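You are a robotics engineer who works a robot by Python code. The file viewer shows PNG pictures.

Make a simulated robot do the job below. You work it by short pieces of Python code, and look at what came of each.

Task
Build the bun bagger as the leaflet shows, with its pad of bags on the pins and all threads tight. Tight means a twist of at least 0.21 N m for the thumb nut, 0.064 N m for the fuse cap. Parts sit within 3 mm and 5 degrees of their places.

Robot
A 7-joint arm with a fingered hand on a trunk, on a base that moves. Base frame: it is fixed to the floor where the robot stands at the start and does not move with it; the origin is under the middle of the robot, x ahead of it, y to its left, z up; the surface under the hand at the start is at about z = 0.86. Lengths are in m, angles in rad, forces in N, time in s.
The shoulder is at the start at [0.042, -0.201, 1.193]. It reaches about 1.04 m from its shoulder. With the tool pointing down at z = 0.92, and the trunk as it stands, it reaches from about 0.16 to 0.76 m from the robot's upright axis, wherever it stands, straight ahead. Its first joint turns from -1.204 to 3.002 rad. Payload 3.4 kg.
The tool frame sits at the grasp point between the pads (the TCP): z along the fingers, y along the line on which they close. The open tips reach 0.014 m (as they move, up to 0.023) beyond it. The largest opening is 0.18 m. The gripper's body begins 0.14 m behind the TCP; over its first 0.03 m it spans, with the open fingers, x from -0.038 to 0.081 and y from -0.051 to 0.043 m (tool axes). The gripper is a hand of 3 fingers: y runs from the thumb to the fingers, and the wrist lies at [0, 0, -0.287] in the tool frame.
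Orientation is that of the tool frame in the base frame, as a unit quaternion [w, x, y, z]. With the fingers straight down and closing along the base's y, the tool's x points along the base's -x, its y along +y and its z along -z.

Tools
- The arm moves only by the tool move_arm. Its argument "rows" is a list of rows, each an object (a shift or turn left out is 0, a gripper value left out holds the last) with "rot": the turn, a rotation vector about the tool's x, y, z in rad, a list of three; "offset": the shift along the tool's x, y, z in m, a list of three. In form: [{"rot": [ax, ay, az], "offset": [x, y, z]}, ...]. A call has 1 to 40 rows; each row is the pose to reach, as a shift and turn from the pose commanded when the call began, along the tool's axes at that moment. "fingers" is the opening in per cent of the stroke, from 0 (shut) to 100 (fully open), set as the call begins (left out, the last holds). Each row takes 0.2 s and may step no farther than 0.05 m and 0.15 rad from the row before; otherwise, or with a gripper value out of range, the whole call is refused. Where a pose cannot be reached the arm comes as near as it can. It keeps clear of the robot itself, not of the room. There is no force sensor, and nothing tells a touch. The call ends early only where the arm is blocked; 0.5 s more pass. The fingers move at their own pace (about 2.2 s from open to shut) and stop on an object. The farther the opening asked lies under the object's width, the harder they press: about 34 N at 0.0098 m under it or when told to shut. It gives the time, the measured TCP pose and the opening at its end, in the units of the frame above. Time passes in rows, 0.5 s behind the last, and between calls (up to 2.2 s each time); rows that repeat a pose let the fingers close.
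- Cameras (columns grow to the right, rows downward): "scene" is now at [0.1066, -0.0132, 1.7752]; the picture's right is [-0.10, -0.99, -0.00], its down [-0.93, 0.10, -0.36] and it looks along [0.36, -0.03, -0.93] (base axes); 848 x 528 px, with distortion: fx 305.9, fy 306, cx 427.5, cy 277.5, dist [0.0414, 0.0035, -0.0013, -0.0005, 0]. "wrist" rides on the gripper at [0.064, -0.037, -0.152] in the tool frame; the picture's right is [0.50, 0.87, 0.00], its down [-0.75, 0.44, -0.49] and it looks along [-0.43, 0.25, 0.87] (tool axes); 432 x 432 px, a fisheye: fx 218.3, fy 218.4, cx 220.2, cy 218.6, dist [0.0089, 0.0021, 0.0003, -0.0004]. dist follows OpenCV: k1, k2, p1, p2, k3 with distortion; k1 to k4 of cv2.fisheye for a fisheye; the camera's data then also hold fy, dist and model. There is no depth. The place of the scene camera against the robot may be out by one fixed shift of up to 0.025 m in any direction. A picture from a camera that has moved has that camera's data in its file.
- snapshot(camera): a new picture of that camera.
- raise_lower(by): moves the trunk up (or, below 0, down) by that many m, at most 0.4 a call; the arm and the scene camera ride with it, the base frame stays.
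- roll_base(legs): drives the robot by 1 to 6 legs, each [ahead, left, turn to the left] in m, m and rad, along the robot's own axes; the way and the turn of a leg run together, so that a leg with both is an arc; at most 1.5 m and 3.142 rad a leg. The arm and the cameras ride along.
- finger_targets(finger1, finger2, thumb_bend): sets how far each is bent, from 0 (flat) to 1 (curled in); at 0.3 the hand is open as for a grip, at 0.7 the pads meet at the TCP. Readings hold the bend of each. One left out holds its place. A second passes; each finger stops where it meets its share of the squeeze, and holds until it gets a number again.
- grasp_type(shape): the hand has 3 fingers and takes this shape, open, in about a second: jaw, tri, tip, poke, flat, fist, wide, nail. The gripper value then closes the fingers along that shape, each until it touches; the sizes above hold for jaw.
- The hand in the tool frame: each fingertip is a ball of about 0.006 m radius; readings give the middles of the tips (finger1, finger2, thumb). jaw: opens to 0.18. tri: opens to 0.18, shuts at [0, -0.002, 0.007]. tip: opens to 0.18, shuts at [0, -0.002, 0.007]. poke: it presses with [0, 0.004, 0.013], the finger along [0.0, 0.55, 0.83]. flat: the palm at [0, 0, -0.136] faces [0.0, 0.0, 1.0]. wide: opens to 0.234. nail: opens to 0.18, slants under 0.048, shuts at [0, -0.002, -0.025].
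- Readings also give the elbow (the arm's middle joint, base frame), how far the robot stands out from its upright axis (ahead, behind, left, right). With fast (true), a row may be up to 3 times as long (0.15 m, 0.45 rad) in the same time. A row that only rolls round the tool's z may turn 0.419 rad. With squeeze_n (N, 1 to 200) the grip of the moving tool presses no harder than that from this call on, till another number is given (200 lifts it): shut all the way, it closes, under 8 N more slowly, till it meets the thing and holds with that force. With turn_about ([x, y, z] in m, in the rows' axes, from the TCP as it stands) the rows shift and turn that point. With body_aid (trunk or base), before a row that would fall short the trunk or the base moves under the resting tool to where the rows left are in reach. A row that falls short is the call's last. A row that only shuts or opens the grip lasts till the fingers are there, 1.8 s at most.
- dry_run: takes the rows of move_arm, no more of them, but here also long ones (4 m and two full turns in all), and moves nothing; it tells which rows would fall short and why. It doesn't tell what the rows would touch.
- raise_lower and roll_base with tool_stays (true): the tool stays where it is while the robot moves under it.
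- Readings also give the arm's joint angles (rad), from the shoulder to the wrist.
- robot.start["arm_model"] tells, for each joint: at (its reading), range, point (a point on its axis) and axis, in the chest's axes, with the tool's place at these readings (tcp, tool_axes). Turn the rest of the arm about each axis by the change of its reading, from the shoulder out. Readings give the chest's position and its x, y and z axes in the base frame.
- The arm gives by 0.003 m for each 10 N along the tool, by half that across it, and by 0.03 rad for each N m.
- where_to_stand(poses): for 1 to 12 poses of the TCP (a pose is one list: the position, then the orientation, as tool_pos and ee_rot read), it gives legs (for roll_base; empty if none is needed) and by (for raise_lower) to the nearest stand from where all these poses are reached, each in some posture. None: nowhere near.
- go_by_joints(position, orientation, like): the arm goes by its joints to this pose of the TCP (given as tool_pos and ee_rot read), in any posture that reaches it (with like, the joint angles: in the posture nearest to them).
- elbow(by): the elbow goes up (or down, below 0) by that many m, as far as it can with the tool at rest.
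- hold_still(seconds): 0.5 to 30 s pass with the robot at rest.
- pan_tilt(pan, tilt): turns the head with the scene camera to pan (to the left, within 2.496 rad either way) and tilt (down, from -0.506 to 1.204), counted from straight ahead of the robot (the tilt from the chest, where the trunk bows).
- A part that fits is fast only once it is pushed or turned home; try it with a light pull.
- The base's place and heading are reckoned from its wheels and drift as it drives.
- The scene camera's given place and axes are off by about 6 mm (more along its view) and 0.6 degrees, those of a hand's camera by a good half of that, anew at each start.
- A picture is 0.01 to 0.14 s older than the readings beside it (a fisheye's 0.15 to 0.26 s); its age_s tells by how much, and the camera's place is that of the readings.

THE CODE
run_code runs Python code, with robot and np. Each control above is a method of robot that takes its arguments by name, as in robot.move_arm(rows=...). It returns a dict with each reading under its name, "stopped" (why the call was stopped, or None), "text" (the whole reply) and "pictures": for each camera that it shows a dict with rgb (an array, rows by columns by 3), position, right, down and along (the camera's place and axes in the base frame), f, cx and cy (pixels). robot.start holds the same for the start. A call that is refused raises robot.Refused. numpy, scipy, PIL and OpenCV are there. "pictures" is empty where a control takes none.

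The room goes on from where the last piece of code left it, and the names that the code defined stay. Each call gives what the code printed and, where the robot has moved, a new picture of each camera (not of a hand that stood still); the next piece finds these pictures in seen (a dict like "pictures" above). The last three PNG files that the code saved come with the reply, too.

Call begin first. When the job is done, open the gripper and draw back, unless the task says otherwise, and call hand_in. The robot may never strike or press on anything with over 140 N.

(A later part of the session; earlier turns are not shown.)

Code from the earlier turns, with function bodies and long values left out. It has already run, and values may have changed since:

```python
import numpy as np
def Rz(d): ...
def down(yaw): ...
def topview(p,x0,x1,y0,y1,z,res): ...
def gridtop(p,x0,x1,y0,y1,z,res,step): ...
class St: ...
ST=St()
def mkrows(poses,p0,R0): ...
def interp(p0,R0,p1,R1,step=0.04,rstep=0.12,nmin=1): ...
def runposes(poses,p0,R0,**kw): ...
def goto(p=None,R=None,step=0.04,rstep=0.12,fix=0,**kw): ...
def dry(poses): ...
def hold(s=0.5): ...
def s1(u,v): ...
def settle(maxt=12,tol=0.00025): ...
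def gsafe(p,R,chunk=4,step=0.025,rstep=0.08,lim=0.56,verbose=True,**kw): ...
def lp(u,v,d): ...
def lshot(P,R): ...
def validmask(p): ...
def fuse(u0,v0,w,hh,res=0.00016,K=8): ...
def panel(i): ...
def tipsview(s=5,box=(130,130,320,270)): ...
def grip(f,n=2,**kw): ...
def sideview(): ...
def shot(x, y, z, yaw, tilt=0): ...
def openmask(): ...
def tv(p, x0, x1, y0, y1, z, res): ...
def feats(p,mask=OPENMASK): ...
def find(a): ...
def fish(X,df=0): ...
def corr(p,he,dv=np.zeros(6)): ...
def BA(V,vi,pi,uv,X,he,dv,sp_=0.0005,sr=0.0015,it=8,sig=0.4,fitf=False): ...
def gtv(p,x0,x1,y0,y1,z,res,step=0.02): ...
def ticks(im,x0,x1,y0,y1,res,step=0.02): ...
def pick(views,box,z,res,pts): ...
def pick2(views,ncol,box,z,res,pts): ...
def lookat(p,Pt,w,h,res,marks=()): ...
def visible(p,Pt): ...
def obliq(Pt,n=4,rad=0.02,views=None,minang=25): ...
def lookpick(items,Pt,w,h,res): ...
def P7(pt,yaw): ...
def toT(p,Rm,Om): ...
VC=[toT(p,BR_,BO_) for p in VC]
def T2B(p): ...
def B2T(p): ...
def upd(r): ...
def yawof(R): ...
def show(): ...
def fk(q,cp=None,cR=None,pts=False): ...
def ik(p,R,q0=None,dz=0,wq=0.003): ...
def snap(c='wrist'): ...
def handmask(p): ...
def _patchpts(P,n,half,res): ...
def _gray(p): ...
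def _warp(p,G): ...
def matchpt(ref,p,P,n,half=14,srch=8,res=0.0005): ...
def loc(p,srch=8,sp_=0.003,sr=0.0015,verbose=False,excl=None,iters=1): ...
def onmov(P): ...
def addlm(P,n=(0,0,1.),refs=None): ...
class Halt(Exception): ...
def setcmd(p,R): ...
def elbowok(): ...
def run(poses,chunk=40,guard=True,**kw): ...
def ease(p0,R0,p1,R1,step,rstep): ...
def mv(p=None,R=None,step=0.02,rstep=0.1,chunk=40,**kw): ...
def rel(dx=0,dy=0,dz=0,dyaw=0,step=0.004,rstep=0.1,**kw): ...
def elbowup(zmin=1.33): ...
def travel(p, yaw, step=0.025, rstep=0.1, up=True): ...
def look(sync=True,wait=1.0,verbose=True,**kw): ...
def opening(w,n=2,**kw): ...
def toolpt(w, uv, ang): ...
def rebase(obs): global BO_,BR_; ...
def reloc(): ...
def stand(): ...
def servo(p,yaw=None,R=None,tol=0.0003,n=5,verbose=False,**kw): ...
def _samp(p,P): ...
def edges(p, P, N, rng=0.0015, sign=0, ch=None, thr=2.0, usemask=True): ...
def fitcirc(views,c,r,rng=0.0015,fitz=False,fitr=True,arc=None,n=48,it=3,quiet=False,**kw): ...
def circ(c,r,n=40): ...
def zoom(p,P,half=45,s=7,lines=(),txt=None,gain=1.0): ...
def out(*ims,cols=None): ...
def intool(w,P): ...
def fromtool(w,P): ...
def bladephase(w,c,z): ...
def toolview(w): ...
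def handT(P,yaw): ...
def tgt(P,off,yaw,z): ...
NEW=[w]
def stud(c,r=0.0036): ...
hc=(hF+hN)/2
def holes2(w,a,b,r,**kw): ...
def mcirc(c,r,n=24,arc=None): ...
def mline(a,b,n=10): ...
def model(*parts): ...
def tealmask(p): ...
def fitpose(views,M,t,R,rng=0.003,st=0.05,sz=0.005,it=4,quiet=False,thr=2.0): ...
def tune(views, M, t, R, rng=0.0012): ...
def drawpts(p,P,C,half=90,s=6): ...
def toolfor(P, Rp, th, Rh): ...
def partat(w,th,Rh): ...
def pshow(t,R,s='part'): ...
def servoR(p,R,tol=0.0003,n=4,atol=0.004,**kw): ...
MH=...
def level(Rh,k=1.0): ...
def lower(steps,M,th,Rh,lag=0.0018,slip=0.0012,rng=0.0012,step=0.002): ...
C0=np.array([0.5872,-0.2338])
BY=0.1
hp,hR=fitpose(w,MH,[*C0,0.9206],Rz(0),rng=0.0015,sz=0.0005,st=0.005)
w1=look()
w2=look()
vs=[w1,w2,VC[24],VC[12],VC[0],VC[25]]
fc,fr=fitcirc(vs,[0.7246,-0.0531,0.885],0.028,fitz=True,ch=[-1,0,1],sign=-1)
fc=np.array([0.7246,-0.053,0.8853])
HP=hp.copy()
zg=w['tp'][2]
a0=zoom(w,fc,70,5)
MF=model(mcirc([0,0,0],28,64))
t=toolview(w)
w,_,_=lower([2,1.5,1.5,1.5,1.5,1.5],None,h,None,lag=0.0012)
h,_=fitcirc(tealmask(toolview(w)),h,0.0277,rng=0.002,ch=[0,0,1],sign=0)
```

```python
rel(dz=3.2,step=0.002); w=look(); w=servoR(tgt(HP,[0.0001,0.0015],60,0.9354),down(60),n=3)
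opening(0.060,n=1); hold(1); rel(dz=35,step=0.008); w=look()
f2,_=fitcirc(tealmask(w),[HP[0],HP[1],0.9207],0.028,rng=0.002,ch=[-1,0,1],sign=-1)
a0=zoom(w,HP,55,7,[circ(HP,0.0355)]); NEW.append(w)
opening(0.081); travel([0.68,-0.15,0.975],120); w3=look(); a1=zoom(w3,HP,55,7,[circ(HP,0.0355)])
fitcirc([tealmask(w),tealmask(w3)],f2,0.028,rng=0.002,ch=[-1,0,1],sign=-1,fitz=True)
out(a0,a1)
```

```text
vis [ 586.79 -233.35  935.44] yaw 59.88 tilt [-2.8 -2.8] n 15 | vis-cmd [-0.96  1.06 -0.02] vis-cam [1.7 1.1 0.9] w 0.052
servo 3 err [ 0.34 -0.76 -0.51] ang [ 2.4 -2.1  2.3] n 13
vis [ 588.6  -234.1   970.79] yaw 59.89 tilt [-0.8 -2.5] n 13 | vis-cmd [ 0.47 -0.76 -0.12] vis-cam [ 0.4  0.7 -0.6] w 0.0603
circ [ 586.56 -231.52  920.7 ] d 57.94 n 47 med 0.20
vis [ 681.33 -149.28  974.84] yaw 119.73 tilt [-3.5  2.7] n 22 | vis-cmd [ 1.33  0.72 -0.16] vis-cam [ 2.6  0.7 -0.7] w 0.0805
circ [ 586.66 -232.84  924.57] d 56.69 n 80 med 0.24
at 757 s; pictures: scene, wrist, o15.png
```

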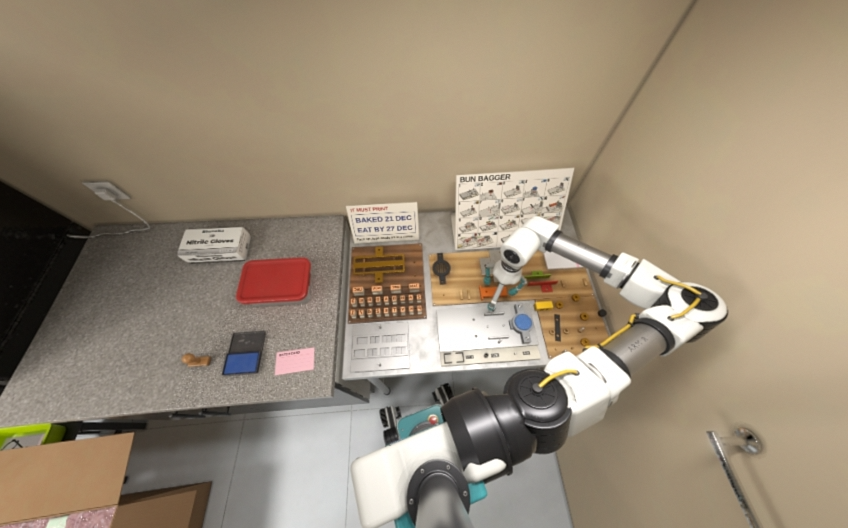

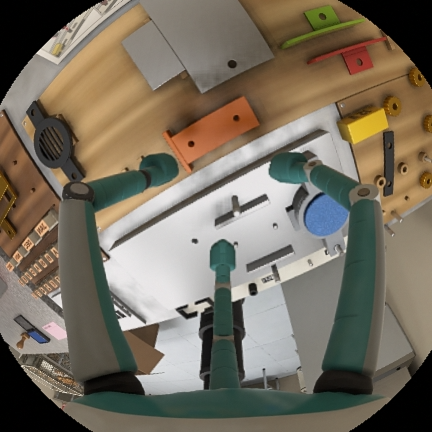

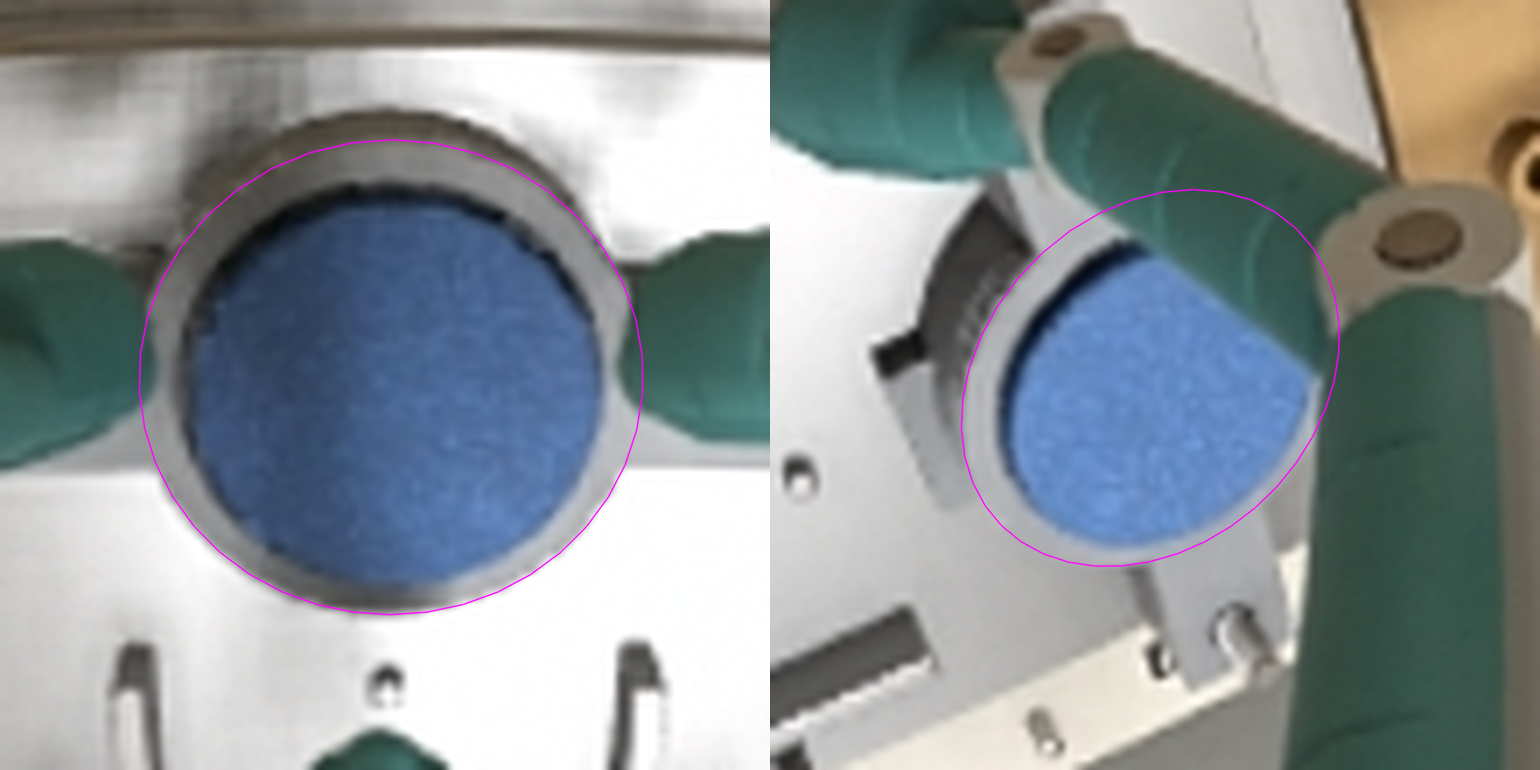

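```python
opening(0.18); FV=[w,w3]; ims=[]
for p_,y_ in [([0.66,-0.234,0.985],150),([0.587,-0.15,0.985],240),([0.587,-0.30,0.985],60)]:
    travel(p_,y_); v=look(); FV.append(v); NEW.append(v)
    ims.append(zoom(v,HP,40,8,[circ(HP,0.0355),circ(HP+[0,0,0.003],0.028)]))
fitpose(FV,MF,[0.587,-0.233,0.924],np.eye(3),rng=0.0012,st=0.2)
for i in (13,17,23): ims.append(zoom(VC[i],hc,40,8,[circ(hc,0.0295),circ(hc-[0,0,0.003],0.02185)]))
out(*ims,cols=3)
```

```text
vis [ 659.23 -235.2   984.3 ] yaw 150.31 tilt [4.1 4.2] n 20 | vis-cmd [-0.77 -1.2  -0.7 ] vis-cam [ 1.5  0.7 -1.4] w 0.1793
vis [ 587.22 -148.19  985.71] yaw -120.15 tilt [1.9 0.8] n 23 | vis-cmd [0.22 1.81 0.71] vis-cam [ 1.   0.6 -0.6] w 0.1793
vis [ 586.96 -300.39  985.73] yaw 60.03 tilt [ 0.4 -3.5] n 19 | vis-cmd [-0.04 -0.39  0.73] vis-cam [ 1.3  0.9 -0.1] w 0.1793
pose [ 586.58 -232.82  924.55] yaw 0.09 lean(deg) [ 0.88 -0.09] n 269 med 0.26 sd [  1.18   0.36 152.21] [0.07 0.06 0.11]
at 779 s; pictures: scene, wrist, o16.png
```

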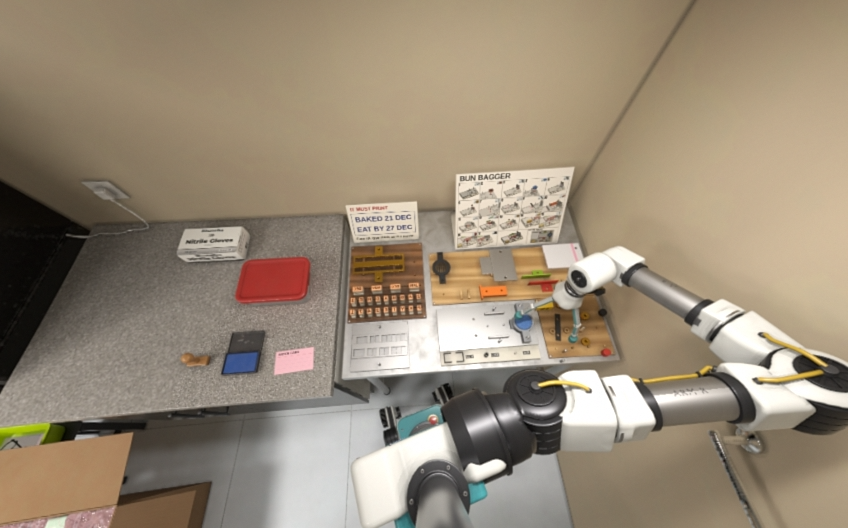

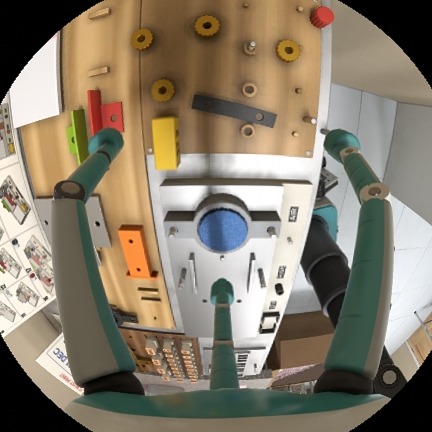

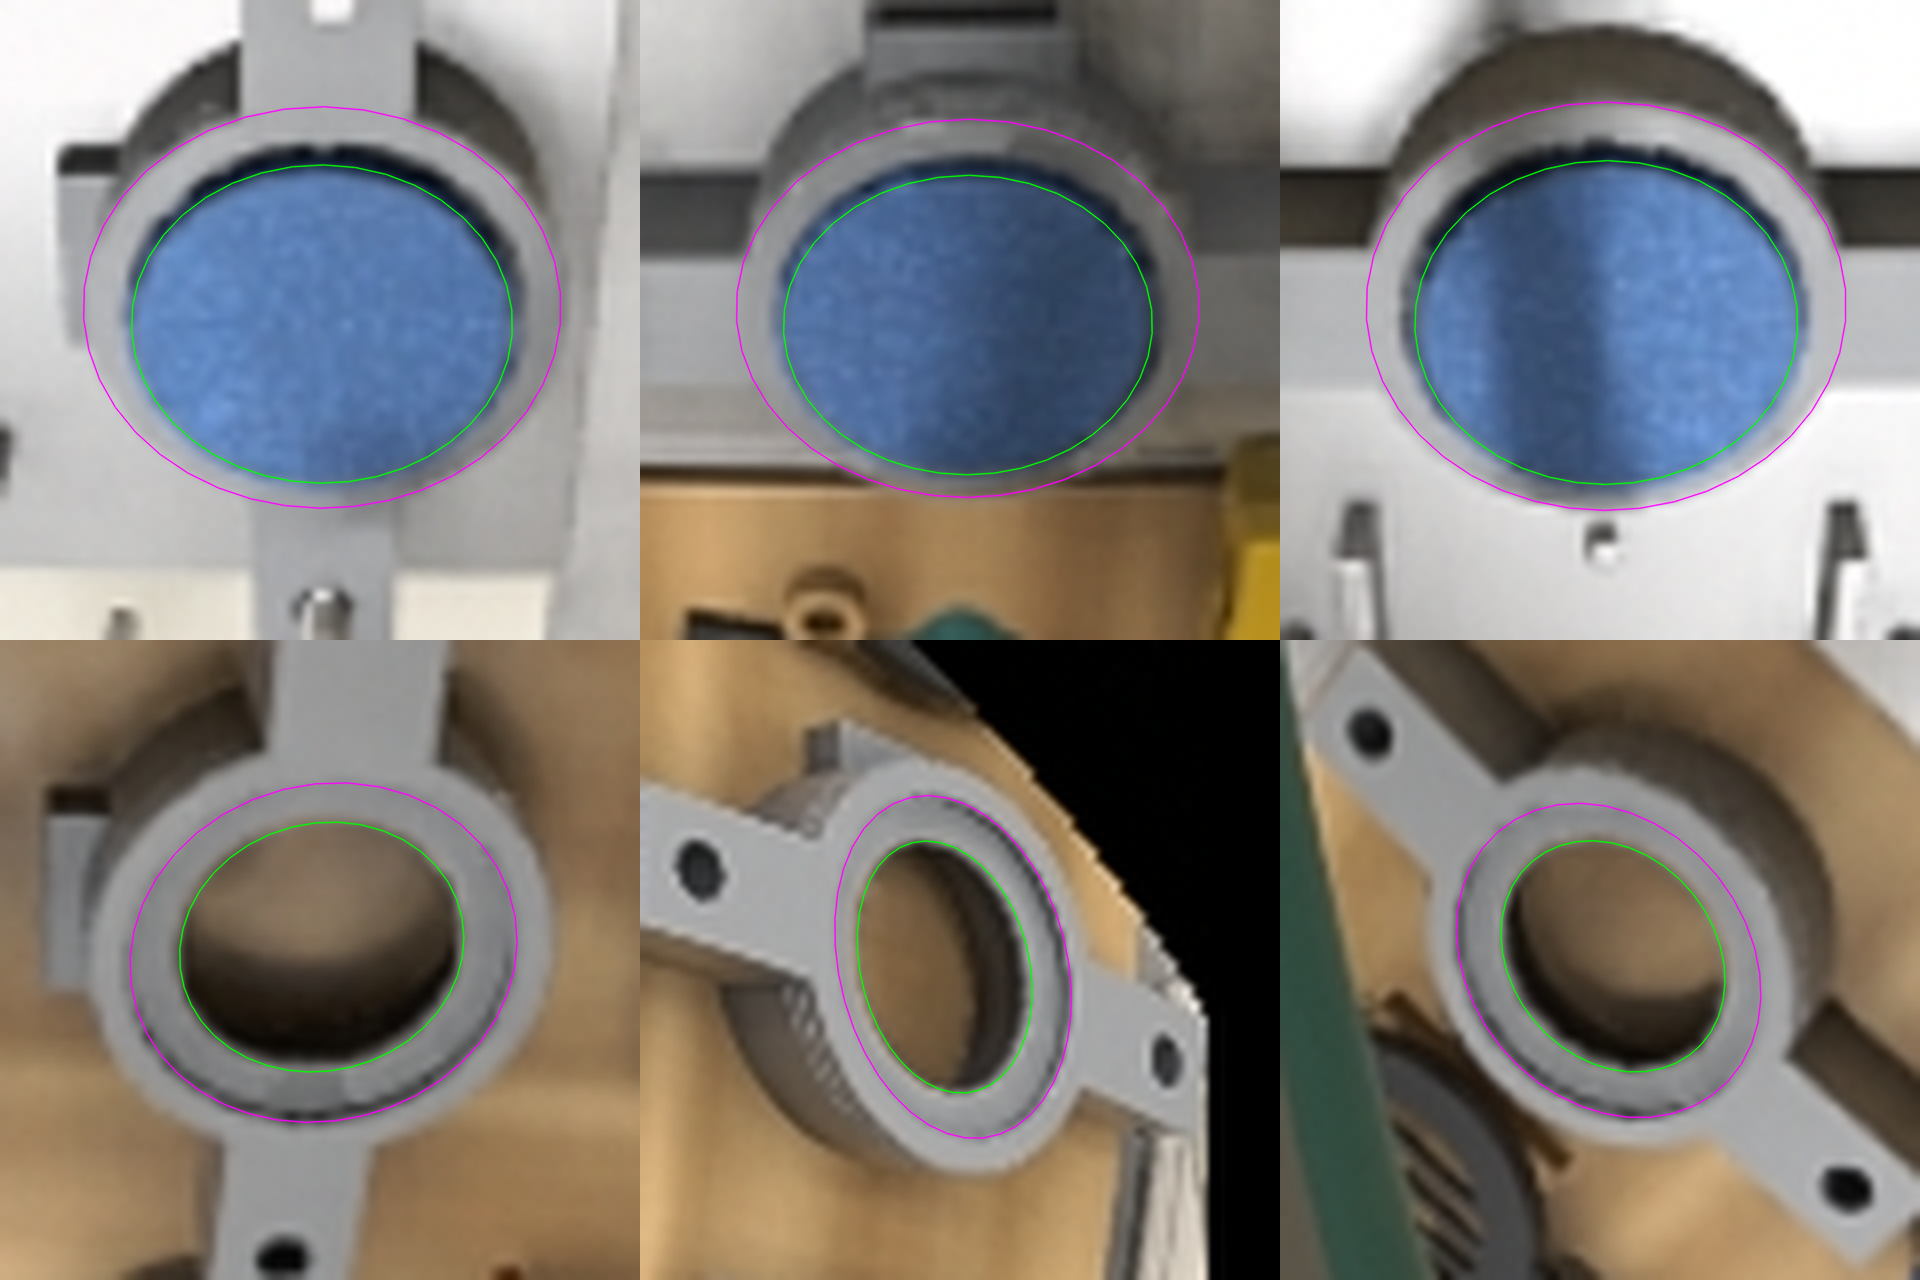

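```python
gc=np.array([0.8398,0.0262,0.883]); opening(0.081)
travel([0.76,0.026,0.96],60); g0=look(); travel([gc[0],gc[1],0.94],60); g1=look(); mv([gc[0],gc[1],0.918],60,step=0.01); g2=look()
vs=[g0,g1,g2,VC[24],VC[12],VC[0],VC[25],VC[13]]
gF,_=fitcirc(vs,[0.8976,0.0257,0.883],0.0048,rng=0.001,sign=-1,fitz=True); gN,_=fitcirc(vs,[0.782,0.0268,0.883],0.0048,rng=0.001,sign=-1,fitz=True)
gc=(gF+gN)/2; gy=np.degrees(np.arctan2(*(gF-gN)[1::-1])); print(gc,gy)
out(*[lookat(p,gc,0.16,0.11,0.16/640) for p in (g0,w2,VC[13],VC[23],VC[6],g2)],cols=3)
```

```text
vis [758.4   25.75 957.48] yaw 60.10 tilt [-1.9 -4.5] n 34 | vis-cmd [-1.6  -0.25 -2.52] vis-cam [ 2.4 -0.1 -0.5] w 0.0807
vis [840.47  25.54 942.12] yaw 60.07 tilt [-0.3  5.8] n 27 | vis-cmd [ 0.67 -0.66  2.12] vis-cam [ 0.5  0.6 -1.1] w 0.0807
vis [839.91  25.72 916.97] yaw 60.11 tilt [-3.5 -1.2] n 19 | vis-cmd [ 0.11 -0.48 -1.03] vis-cam [ 0.5 -0.3 -0.6] w 0.0807
circ [897.62  25.33 882.14] d 7.80 n 155 med 0.19
circ [782.11  26.49 879.74] d 8.06 n 152 med 0.19
[0.8399 0.0259 0.8809] -0.577350395980357
at 791 s; pictures: scene, wrist, o17.png
```

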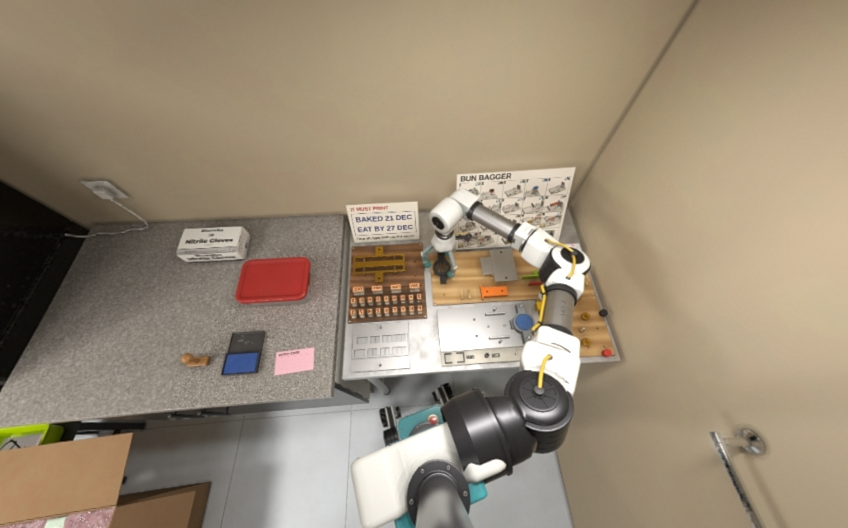

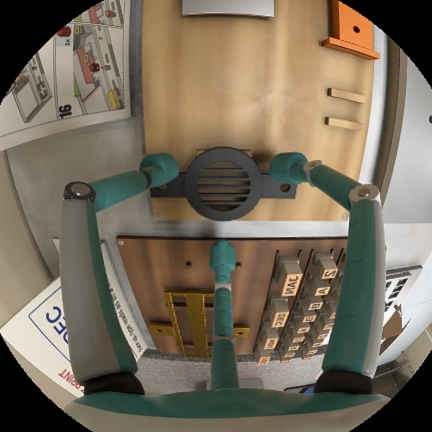

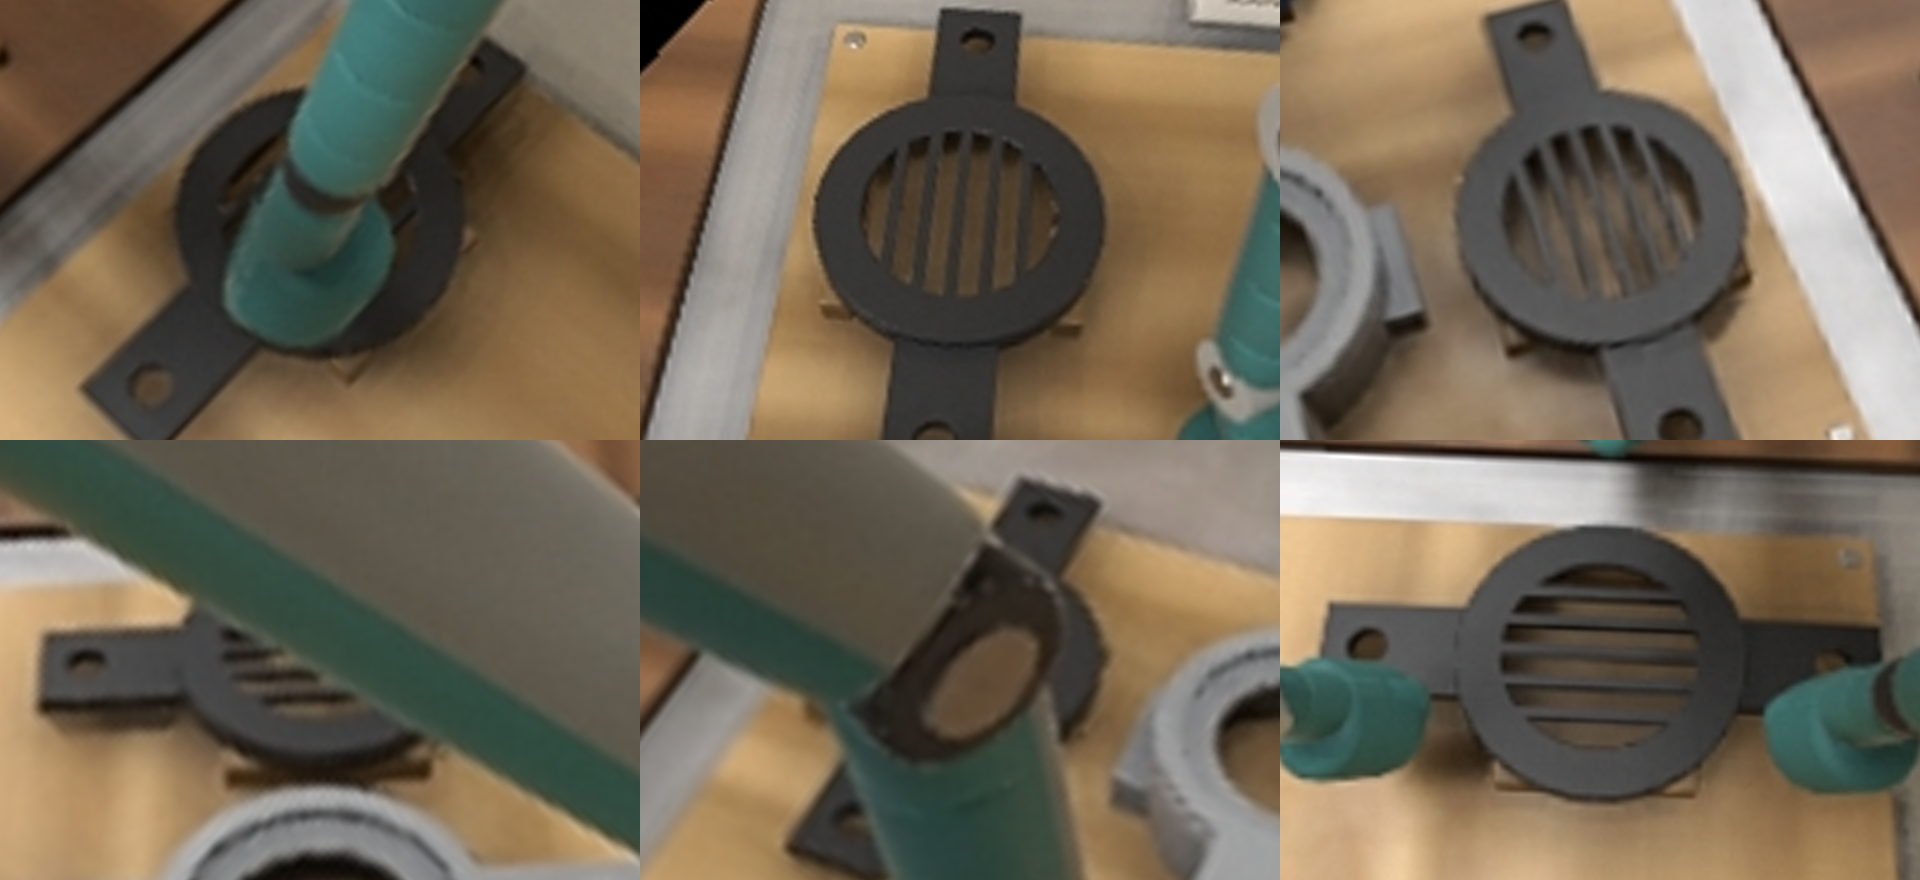

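```python
s=open('/workdir/lib11.py').read()
s=s.replace("quiet=False,thr=2.0):\n    if isinstance(views,dict): views=[views]\n    views=[tealmask(v) for v in views]","quiet=False,thr=2.0,sil=None):\n    if isinstance(views,dict): views=[views]\n    views=[tealmask(v) for v in views]")
s=s.replace("thr=thr); ok=s>0\n","thr=thr); ok=s>0\n            if sil is not None: ok&=((v['position']-P)*N).sum(1)/np.linalg.norm(v['position']-P,axis=1)<sil\n")
s+='''
def mhole(c,r,n=20,arc=None): P,N=mcirc(c,r,n,arc); return P,-N
def mrect(x0,x1,y0,y1,z=0,n=10,m=2):
    return model(mline([x0+m,y0,z],[x1-m,y0,z],n),mline([x1,y0+m,z],[x1,y1-m,z],n),mline([x1-m,y1,z],[x0+m,y1,z],n),mline([x0,y1-m,z],[x0,y0+m,z],n))
'''
open('/workdir/lib11.py','w').write(s); exec(s)
vs=[g1,g2,w2,VC[24],VC[12],VC[0],VC[25],VC[13]]
MGr=model(mcirc([0,0,0],35.5,20,(25,155)),mcirc([0,0,0],35.5,20,(205,335)))
MGe=model(mhole([58,0,0],4.75),mhole([-58,0,0],4.75),mline([38,-12,0],[68,-12,0],8),mline([-68,-12,0],[-38,-12,0],8),mline([68,12,0],[38,12,0],8),mline([-38,12,0],[-68,12,0],8),mline([70,-10,0],[70,10,0],5),mline([-70,10,0],[-70,-10,0],5))
tr_,_=fitpose(vs,MGr,[gc[0],gc[1],0.886],Rz(gy),rng=0.002,st=0.002,sil=0.03)
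te_,Re=fitpose(vs,MGe,[gc[0],gc[1],0.884],Rz(gy),rng=0.002,st=0.002,sil=0.03)
tb_,_=fitpose(vs,(MGe[0],-MGe[1]),[gc[0],gc[1],0.880],Rz(gy),rng=0.0012,st=0.002,sil=-0.1)
out(drawpts(g2,np.vstack([MGr[0]@Re.T+tr_,MGe[0]@Re.T+te_]),te_,90,6))
```

```text
pose [839.89  26.01 886.47] yaw -0.56 lean(deg) [0.01 0.01] n 200 med 0.19 sd [  0.11   0.11 226.89] [0.08 0.08 0.14]
pose [840.05  25.95 882.82] yaw -0.26 lean(deg) [0.01 0.02] n 313 med 0.17 sd [0.11 0.09 0.05] [0.07 0.05 0.12]
pose [839.85  25.95 878.84] yaw -0.22 lean(deg) [ 0.01 -0.  ] n 182 med 0.20 sd [0.11 0.1  0.07] [0.09 0.08 0.19]
at 791 s; pictures: o18.png
```

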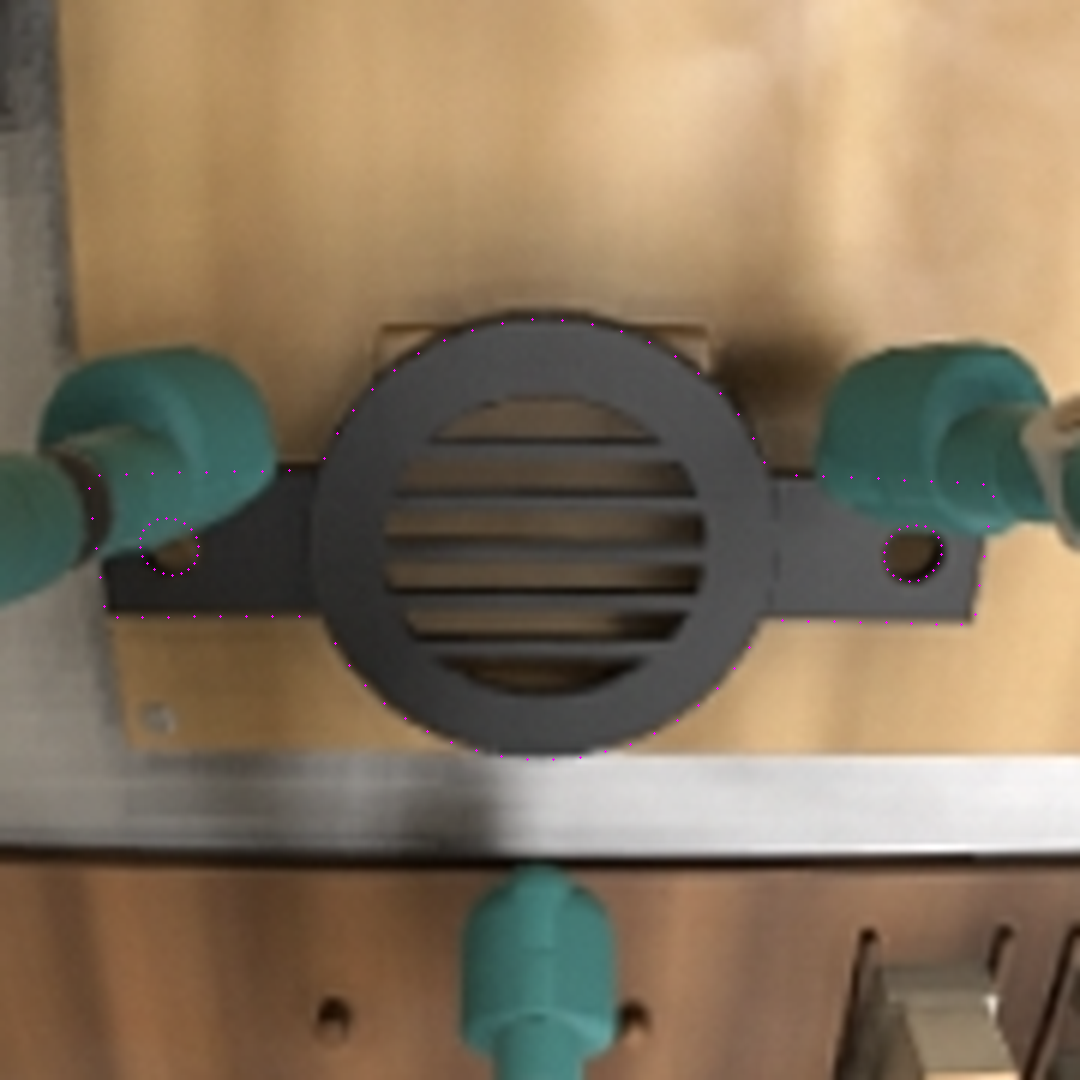

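```python
gc=np.array([0.83995,0.02595,0.8828])
MG=model(MGe,(MGr[0]+[0,0,0.0036],MGr[1]))
w=servo([gc[0],gc[1],0.908],59.7,tol=0.0005,n=2)
mv([gc[0],gc[1],0.8905],step=0.005); w=look(); zg=w['tp'][2]
grip(0,n=1,squeeze_n=10); hold(2); print(ST.w); w=look(sync=False)
rel(dz=15); w=look()
th,Rh=fitpose(toolview(w),MG,[0,0.001,gc[2]-zg],Rz(-60),rng=0.004,it=5,sil=0.03,st=0.02,sz=0.001)
out(drawpts(toolview(w),MG[0]@Rh.T+th,th,100,5))
rel(dz=60,step=0.012); travel([0.5872,-0.2338,0.97],60); settle(); w=look(); th,Rh=fitpose(toolview(w),MG,th,Rh,rng=0.0015,sil=0.03,st=0.02,sz=0.001)
```

```text
servo 1 err [-0.49  0.07 -0.45] ang 0.0079 n 16
vis [840.39  26.1  891.11] yaw 60.07 tilt [-3.4 -2.4] n 13 | vis-cmd [0.44 0.15 0.61] vis-cam [ 2.  -0.3 -0.4] w 0.0807
0.0657
vis [840.38  26.15 890.97] yaw 60.07 tilt [-3.6 -2.3] n 12 | vis-cmd [-0.01  0.05 -0.14] vis-cam [ 2.  -0.4 -0.5] w 0.0656
vis [839.75  25.25 906.33] yaw 60.09 tilt [-4.  -1.4] n 16 | vis-cmd [-0.65 -0.85  0.22] vis-cam [ 1.5 -0.1 -1.8] w 0.0656
pose [ 0.07  1.48 -8.08] yaw -59.13 lean(deg) [0.75 0.15] n 54 med 0.11 sd [0.56 0.59 0.29] [0.19 0.2  0.28]
vis [ 585.69 -232.33  968.52] yaw 59.66 tilt [ 4.6 -1.2] n 16 | vis-cmd [-1.51  1.47 -1.48] vis-cam [ 2.7  2.1 -0.8] w 0.0657
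pose [-0.14  1.84 -7.85] yaw -59.11 lean(deg) [0.78 0.29] n 54 med 0.10 sd [0.54 0.55 0.27] [0.19 0.19 0.26]
at 815 s; pictures: scene, wrist, o19.png
```

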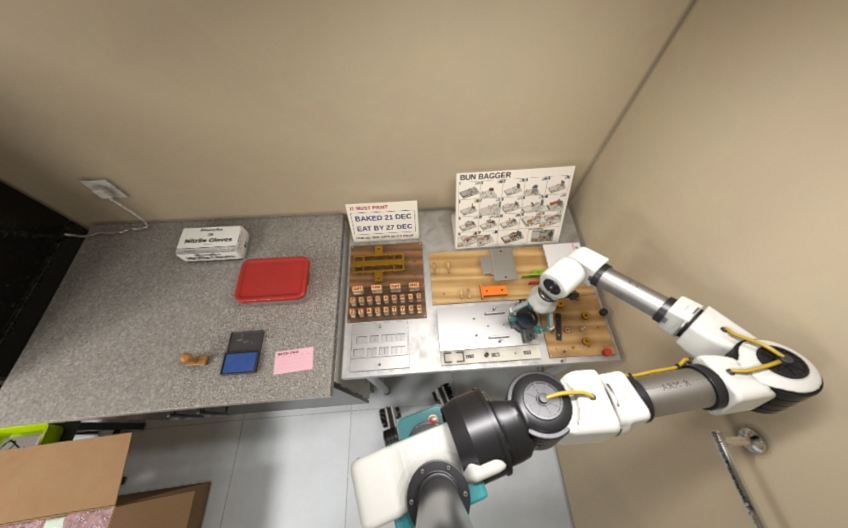

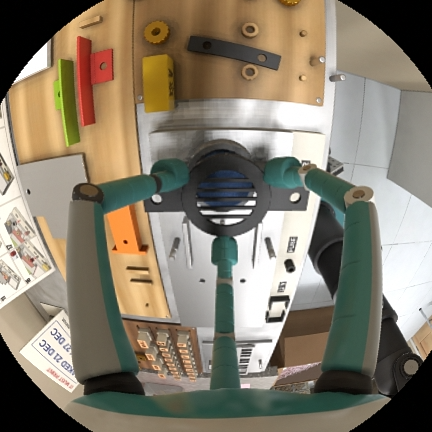

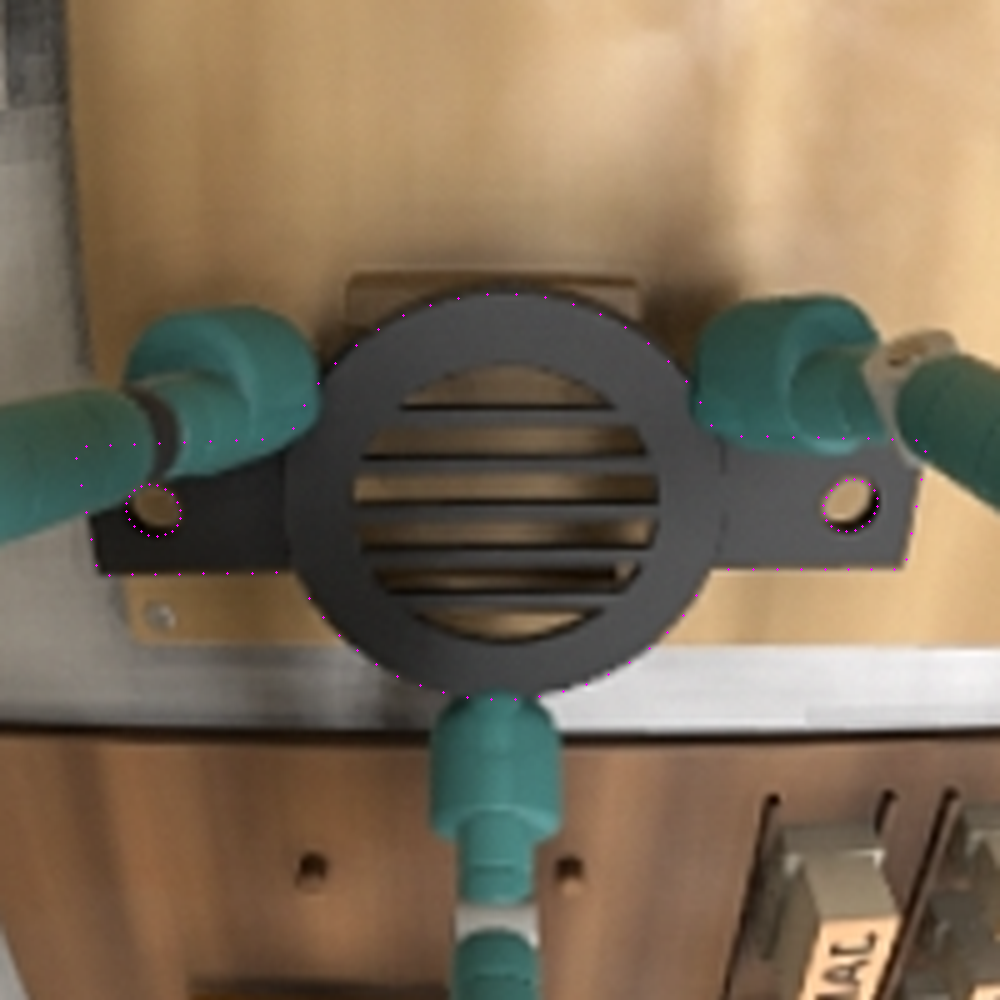

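```python
s=open('/workdir/lib11.py').read()
s+='''
def lower(steps,M,th,Rh,lag=0.0018,slip=0.0012,rng=0.0012,step=0.002,aim=None,**kw):
    t0=th.copy()
    for dz in steps:
        rel(dz=-dz,step=step); w=look(sync=False,verbose=False,wait=0.8); L=w['tp'][2]-ST.cp_[2]
        if M is not None: th,Rh=fitpose(toolview(w),M,th,Rh,rng=rng,quiet=True,it=2,**kw)
        t,R=partat(w,th,np.eye(3) if Rh is None else Rh)
        print('lag %.1f'%(L*1000),'z %.1f'%(w['tp'][2]*1000),'inhand',((th-t0)*1000).round(1),end=' '); pshow(t,R)
        if L>lag or np.linalg.norm(th-t0)>slip: print('contact'); break
    return w,th,Rh
'''
open('/workdir/lib11.py','w').write(s); exec(s)
KW=dict(sil=0.03,st=0.02,sz=0.001)
Cg=[0.5872,-0.2335]
p_,R_=toolfor([*Cg,0.942],Rz(BY),th,level(Rh,0.5)); mv(p_,R_,step=0.006); w=look(); th,Rh=fitpose(toolview(w),MG,th,Rh,rng=0.0012,**KW)
p_,R_=toolfor([*Cg,0.939],Rz(BY),th,level(Rh,0.5)); w=servoR(p_,R_,tol=0.0004); th,Rh=fitpose(toolview(w),MG,th,Rh,rng=0.0012,**KW); pshow(*partat(w,th,Rh))
a0=zoom(w,w['tp'],95,5)
w,th,Rh=lower([3,2,2,3,2,2,1.5,1.5,1.5],MG,th,Rh,**KW); out(a0,zoom(w,w['tp'],95,5))
```

```text
vis [ 588.51 -233.72  949.56] yaw 59.71 tilt [4.3 8.2] n 13 | vis-cmd [-0.34  0.66 -0.28] vis-cam [ 0.5  0.5 -0.9] w 0.0657
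pose [-0.31  1.66 -7.28] yaw -59.29 lean(deg) [0.58 0.68] n 54 med 0.09 sd [0.63 0.59 0.31] [0.22 0.19 0.31]
servo 3 err [-0.33 -0.15 -0.42] ang [-3.4 -2.2  4. ] n 13
pose [-0.39  1.88 -7.31] yaw -59.03 lean(deg) [1.19 0.39] n 51 med 0.11 sd [0.62 0.59 0.32] [0.24 0.21 0.36]
part [ 587.28 -233.28  939.4 ] yaw 0.14 lean [0.54 0.61]
lag -0.3 z 943.4 inhand [ 0.2 -0.1 -0.3] part [ 587.59 -233.9   935.79] yaw -0.26 lean [0.79 0.34]
lag 0.2 z 941.9 inhand [ 0.2  0.1 -0.1] part [ 586.94 -233.64  934.47] yaw -0.01 lean [0.52 1.05]
lag -0.0 z 939.7 inhand [ 0.2  0.  -0.2] part [ 587.1  -232.99  932.15] yaw 0.00 lean [0.31 0.78]
lag -0.4 z 936.3 inhand [ 0.4  0.  -0.5] part [ 587.39 -232.62  928.48] yaw 0.13 lean [0.56 0.67]
lag -0.7 z 934.0 inhand [ 0.4 -0.1 -0.6] part [ 587.74 -233.43  926.19] yaw 0.26 lean [0.68 0.42]
lag 0.7 z 933.4 inhand [0.1 0.  0. ] part [ 587.85 -233.29  926.14] yaw 0.09 lean [0.43 0.65]
lag 1.8 z 933.0 inhand [0.  0.1 0.5] part [ 587.73 -233.27  926.22] yaw 0.05 lean [0.45 0.23]
contact
at 832 s; pictures: scene, wrist, o20.png
```

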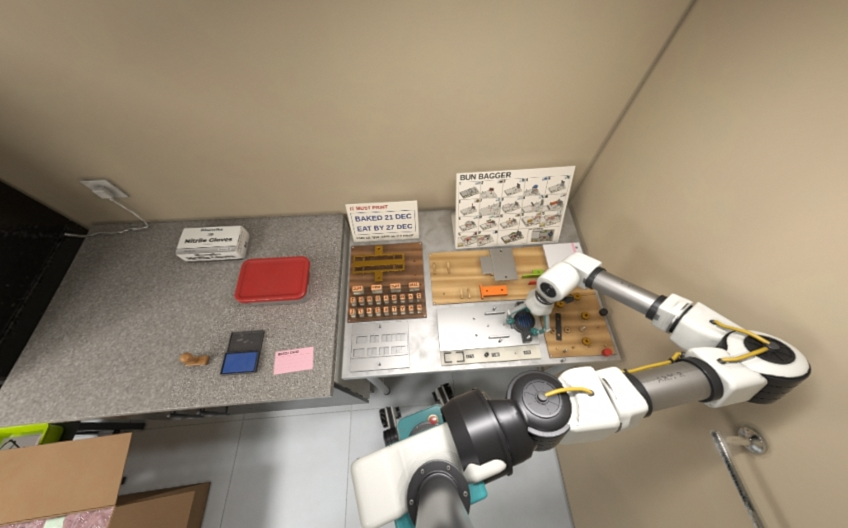

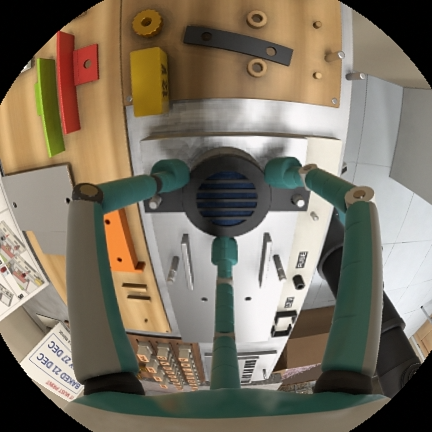

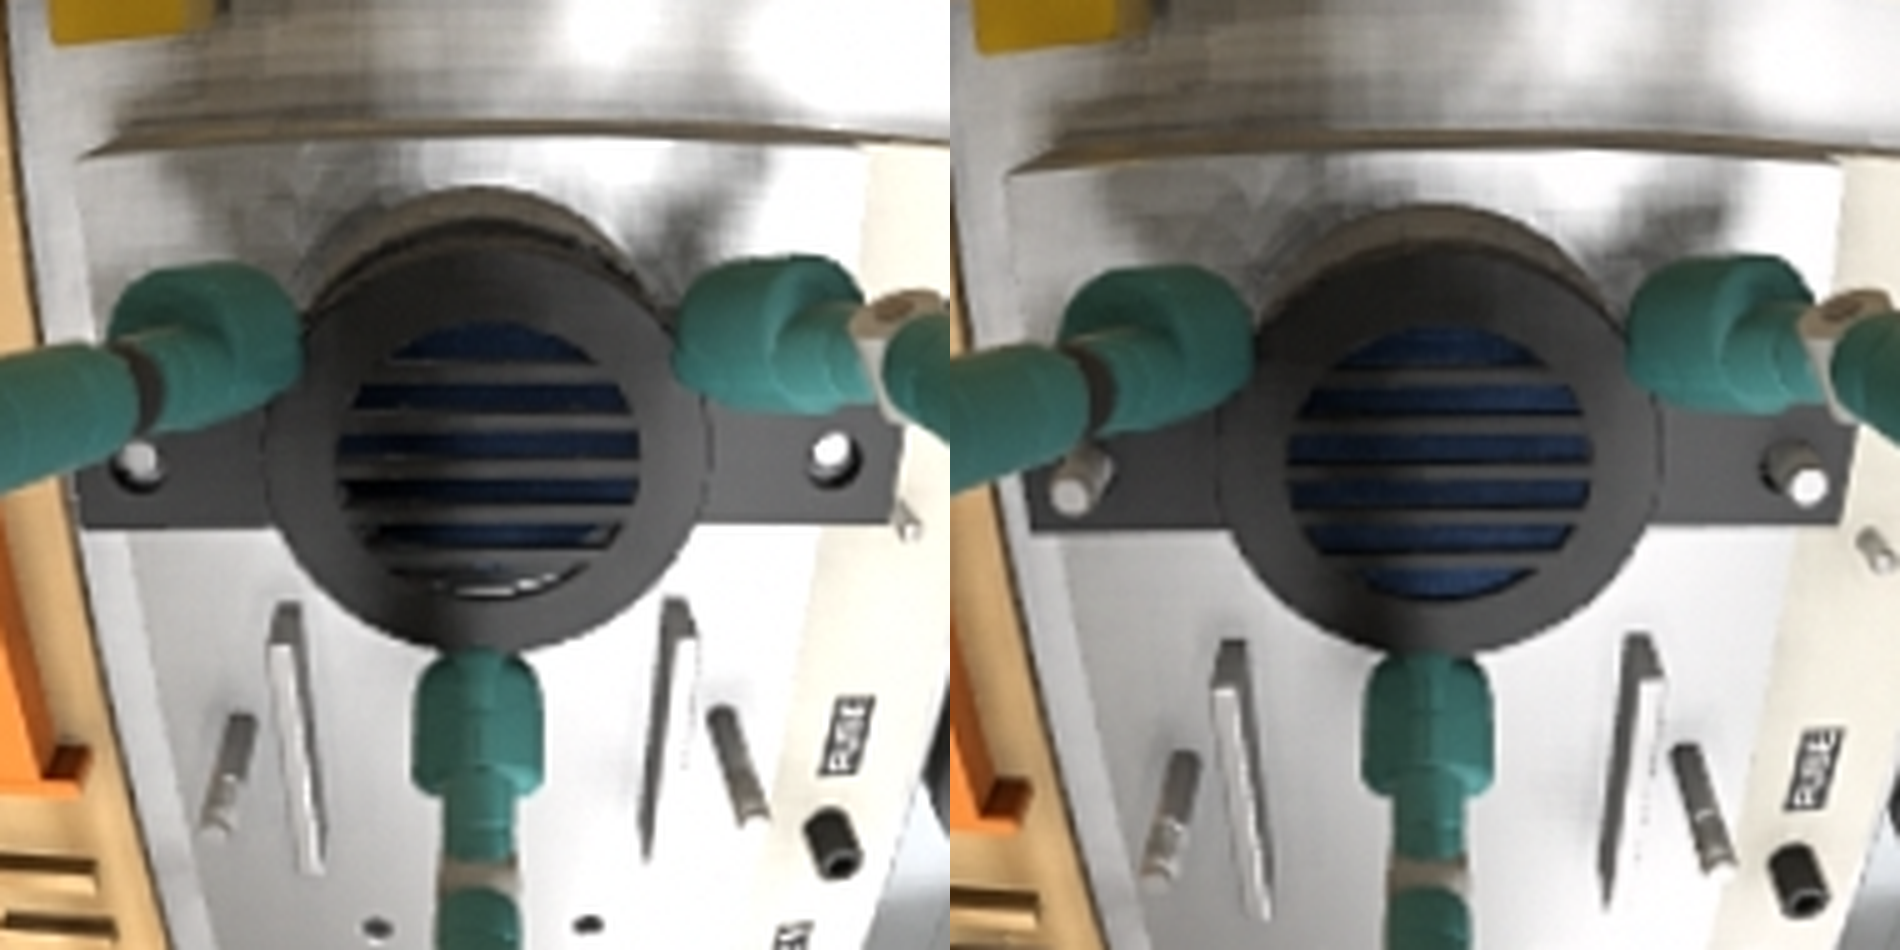

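```python
rel(dz=2); opening(0.082,n=1); hold(1); rel(dz=45,step=0.01); opening(0.18); w=look(); FV=[w]
for p_,y_ in [([0.66,-0.234,0.985],150),([0.60,-0.20,0.985],240)]:
    travel(p_,y_); FV.append(look())
NEW+=FV
GP,GR=fitpose(FV,MG,[0.5872,-0.2335,0.925],Rz(0),rng=0.0015,sil=0.03,st=0.05)
out(*[lookat(v,GP,0.17,0.12,0.17/640) for v in FV])
```

```text
vis [ 587.74 -234.02  978.36] yaw 59.17 tilt [-5.5  9.2] n 18 | vis-cmd [-1.4  -0.04  0.16] vis-cam [ 0.8  2.  -0.6] w 0.1793
vis [ 661.06 -234.16  984.02] yaw 149.61 tilt [-4. -2.] n 19 | vis-cmd [ 1.06 -0.16 -0.98] vis-cam [ 1.6  0.6 -0.5] w 0.1793
vis [ 600.73 -199.05  984.47] yaw -119.75 tilt [1.6 2. ] n 25 | vis-cmd [ 0.73  0.95 -0.53] vis-cam [ 0.4  2.1 -1.3] w 0.1793
pose [ 587.7  -233.47  925.12] yaw -0.14 lean(deg) [ 0.13 -0.99] n 199 med 0.22 sd [0.46 0.15 0.07] [0.08 0.07 0.11]
at 851 s; pictures: scene, wrist, o21.png
```

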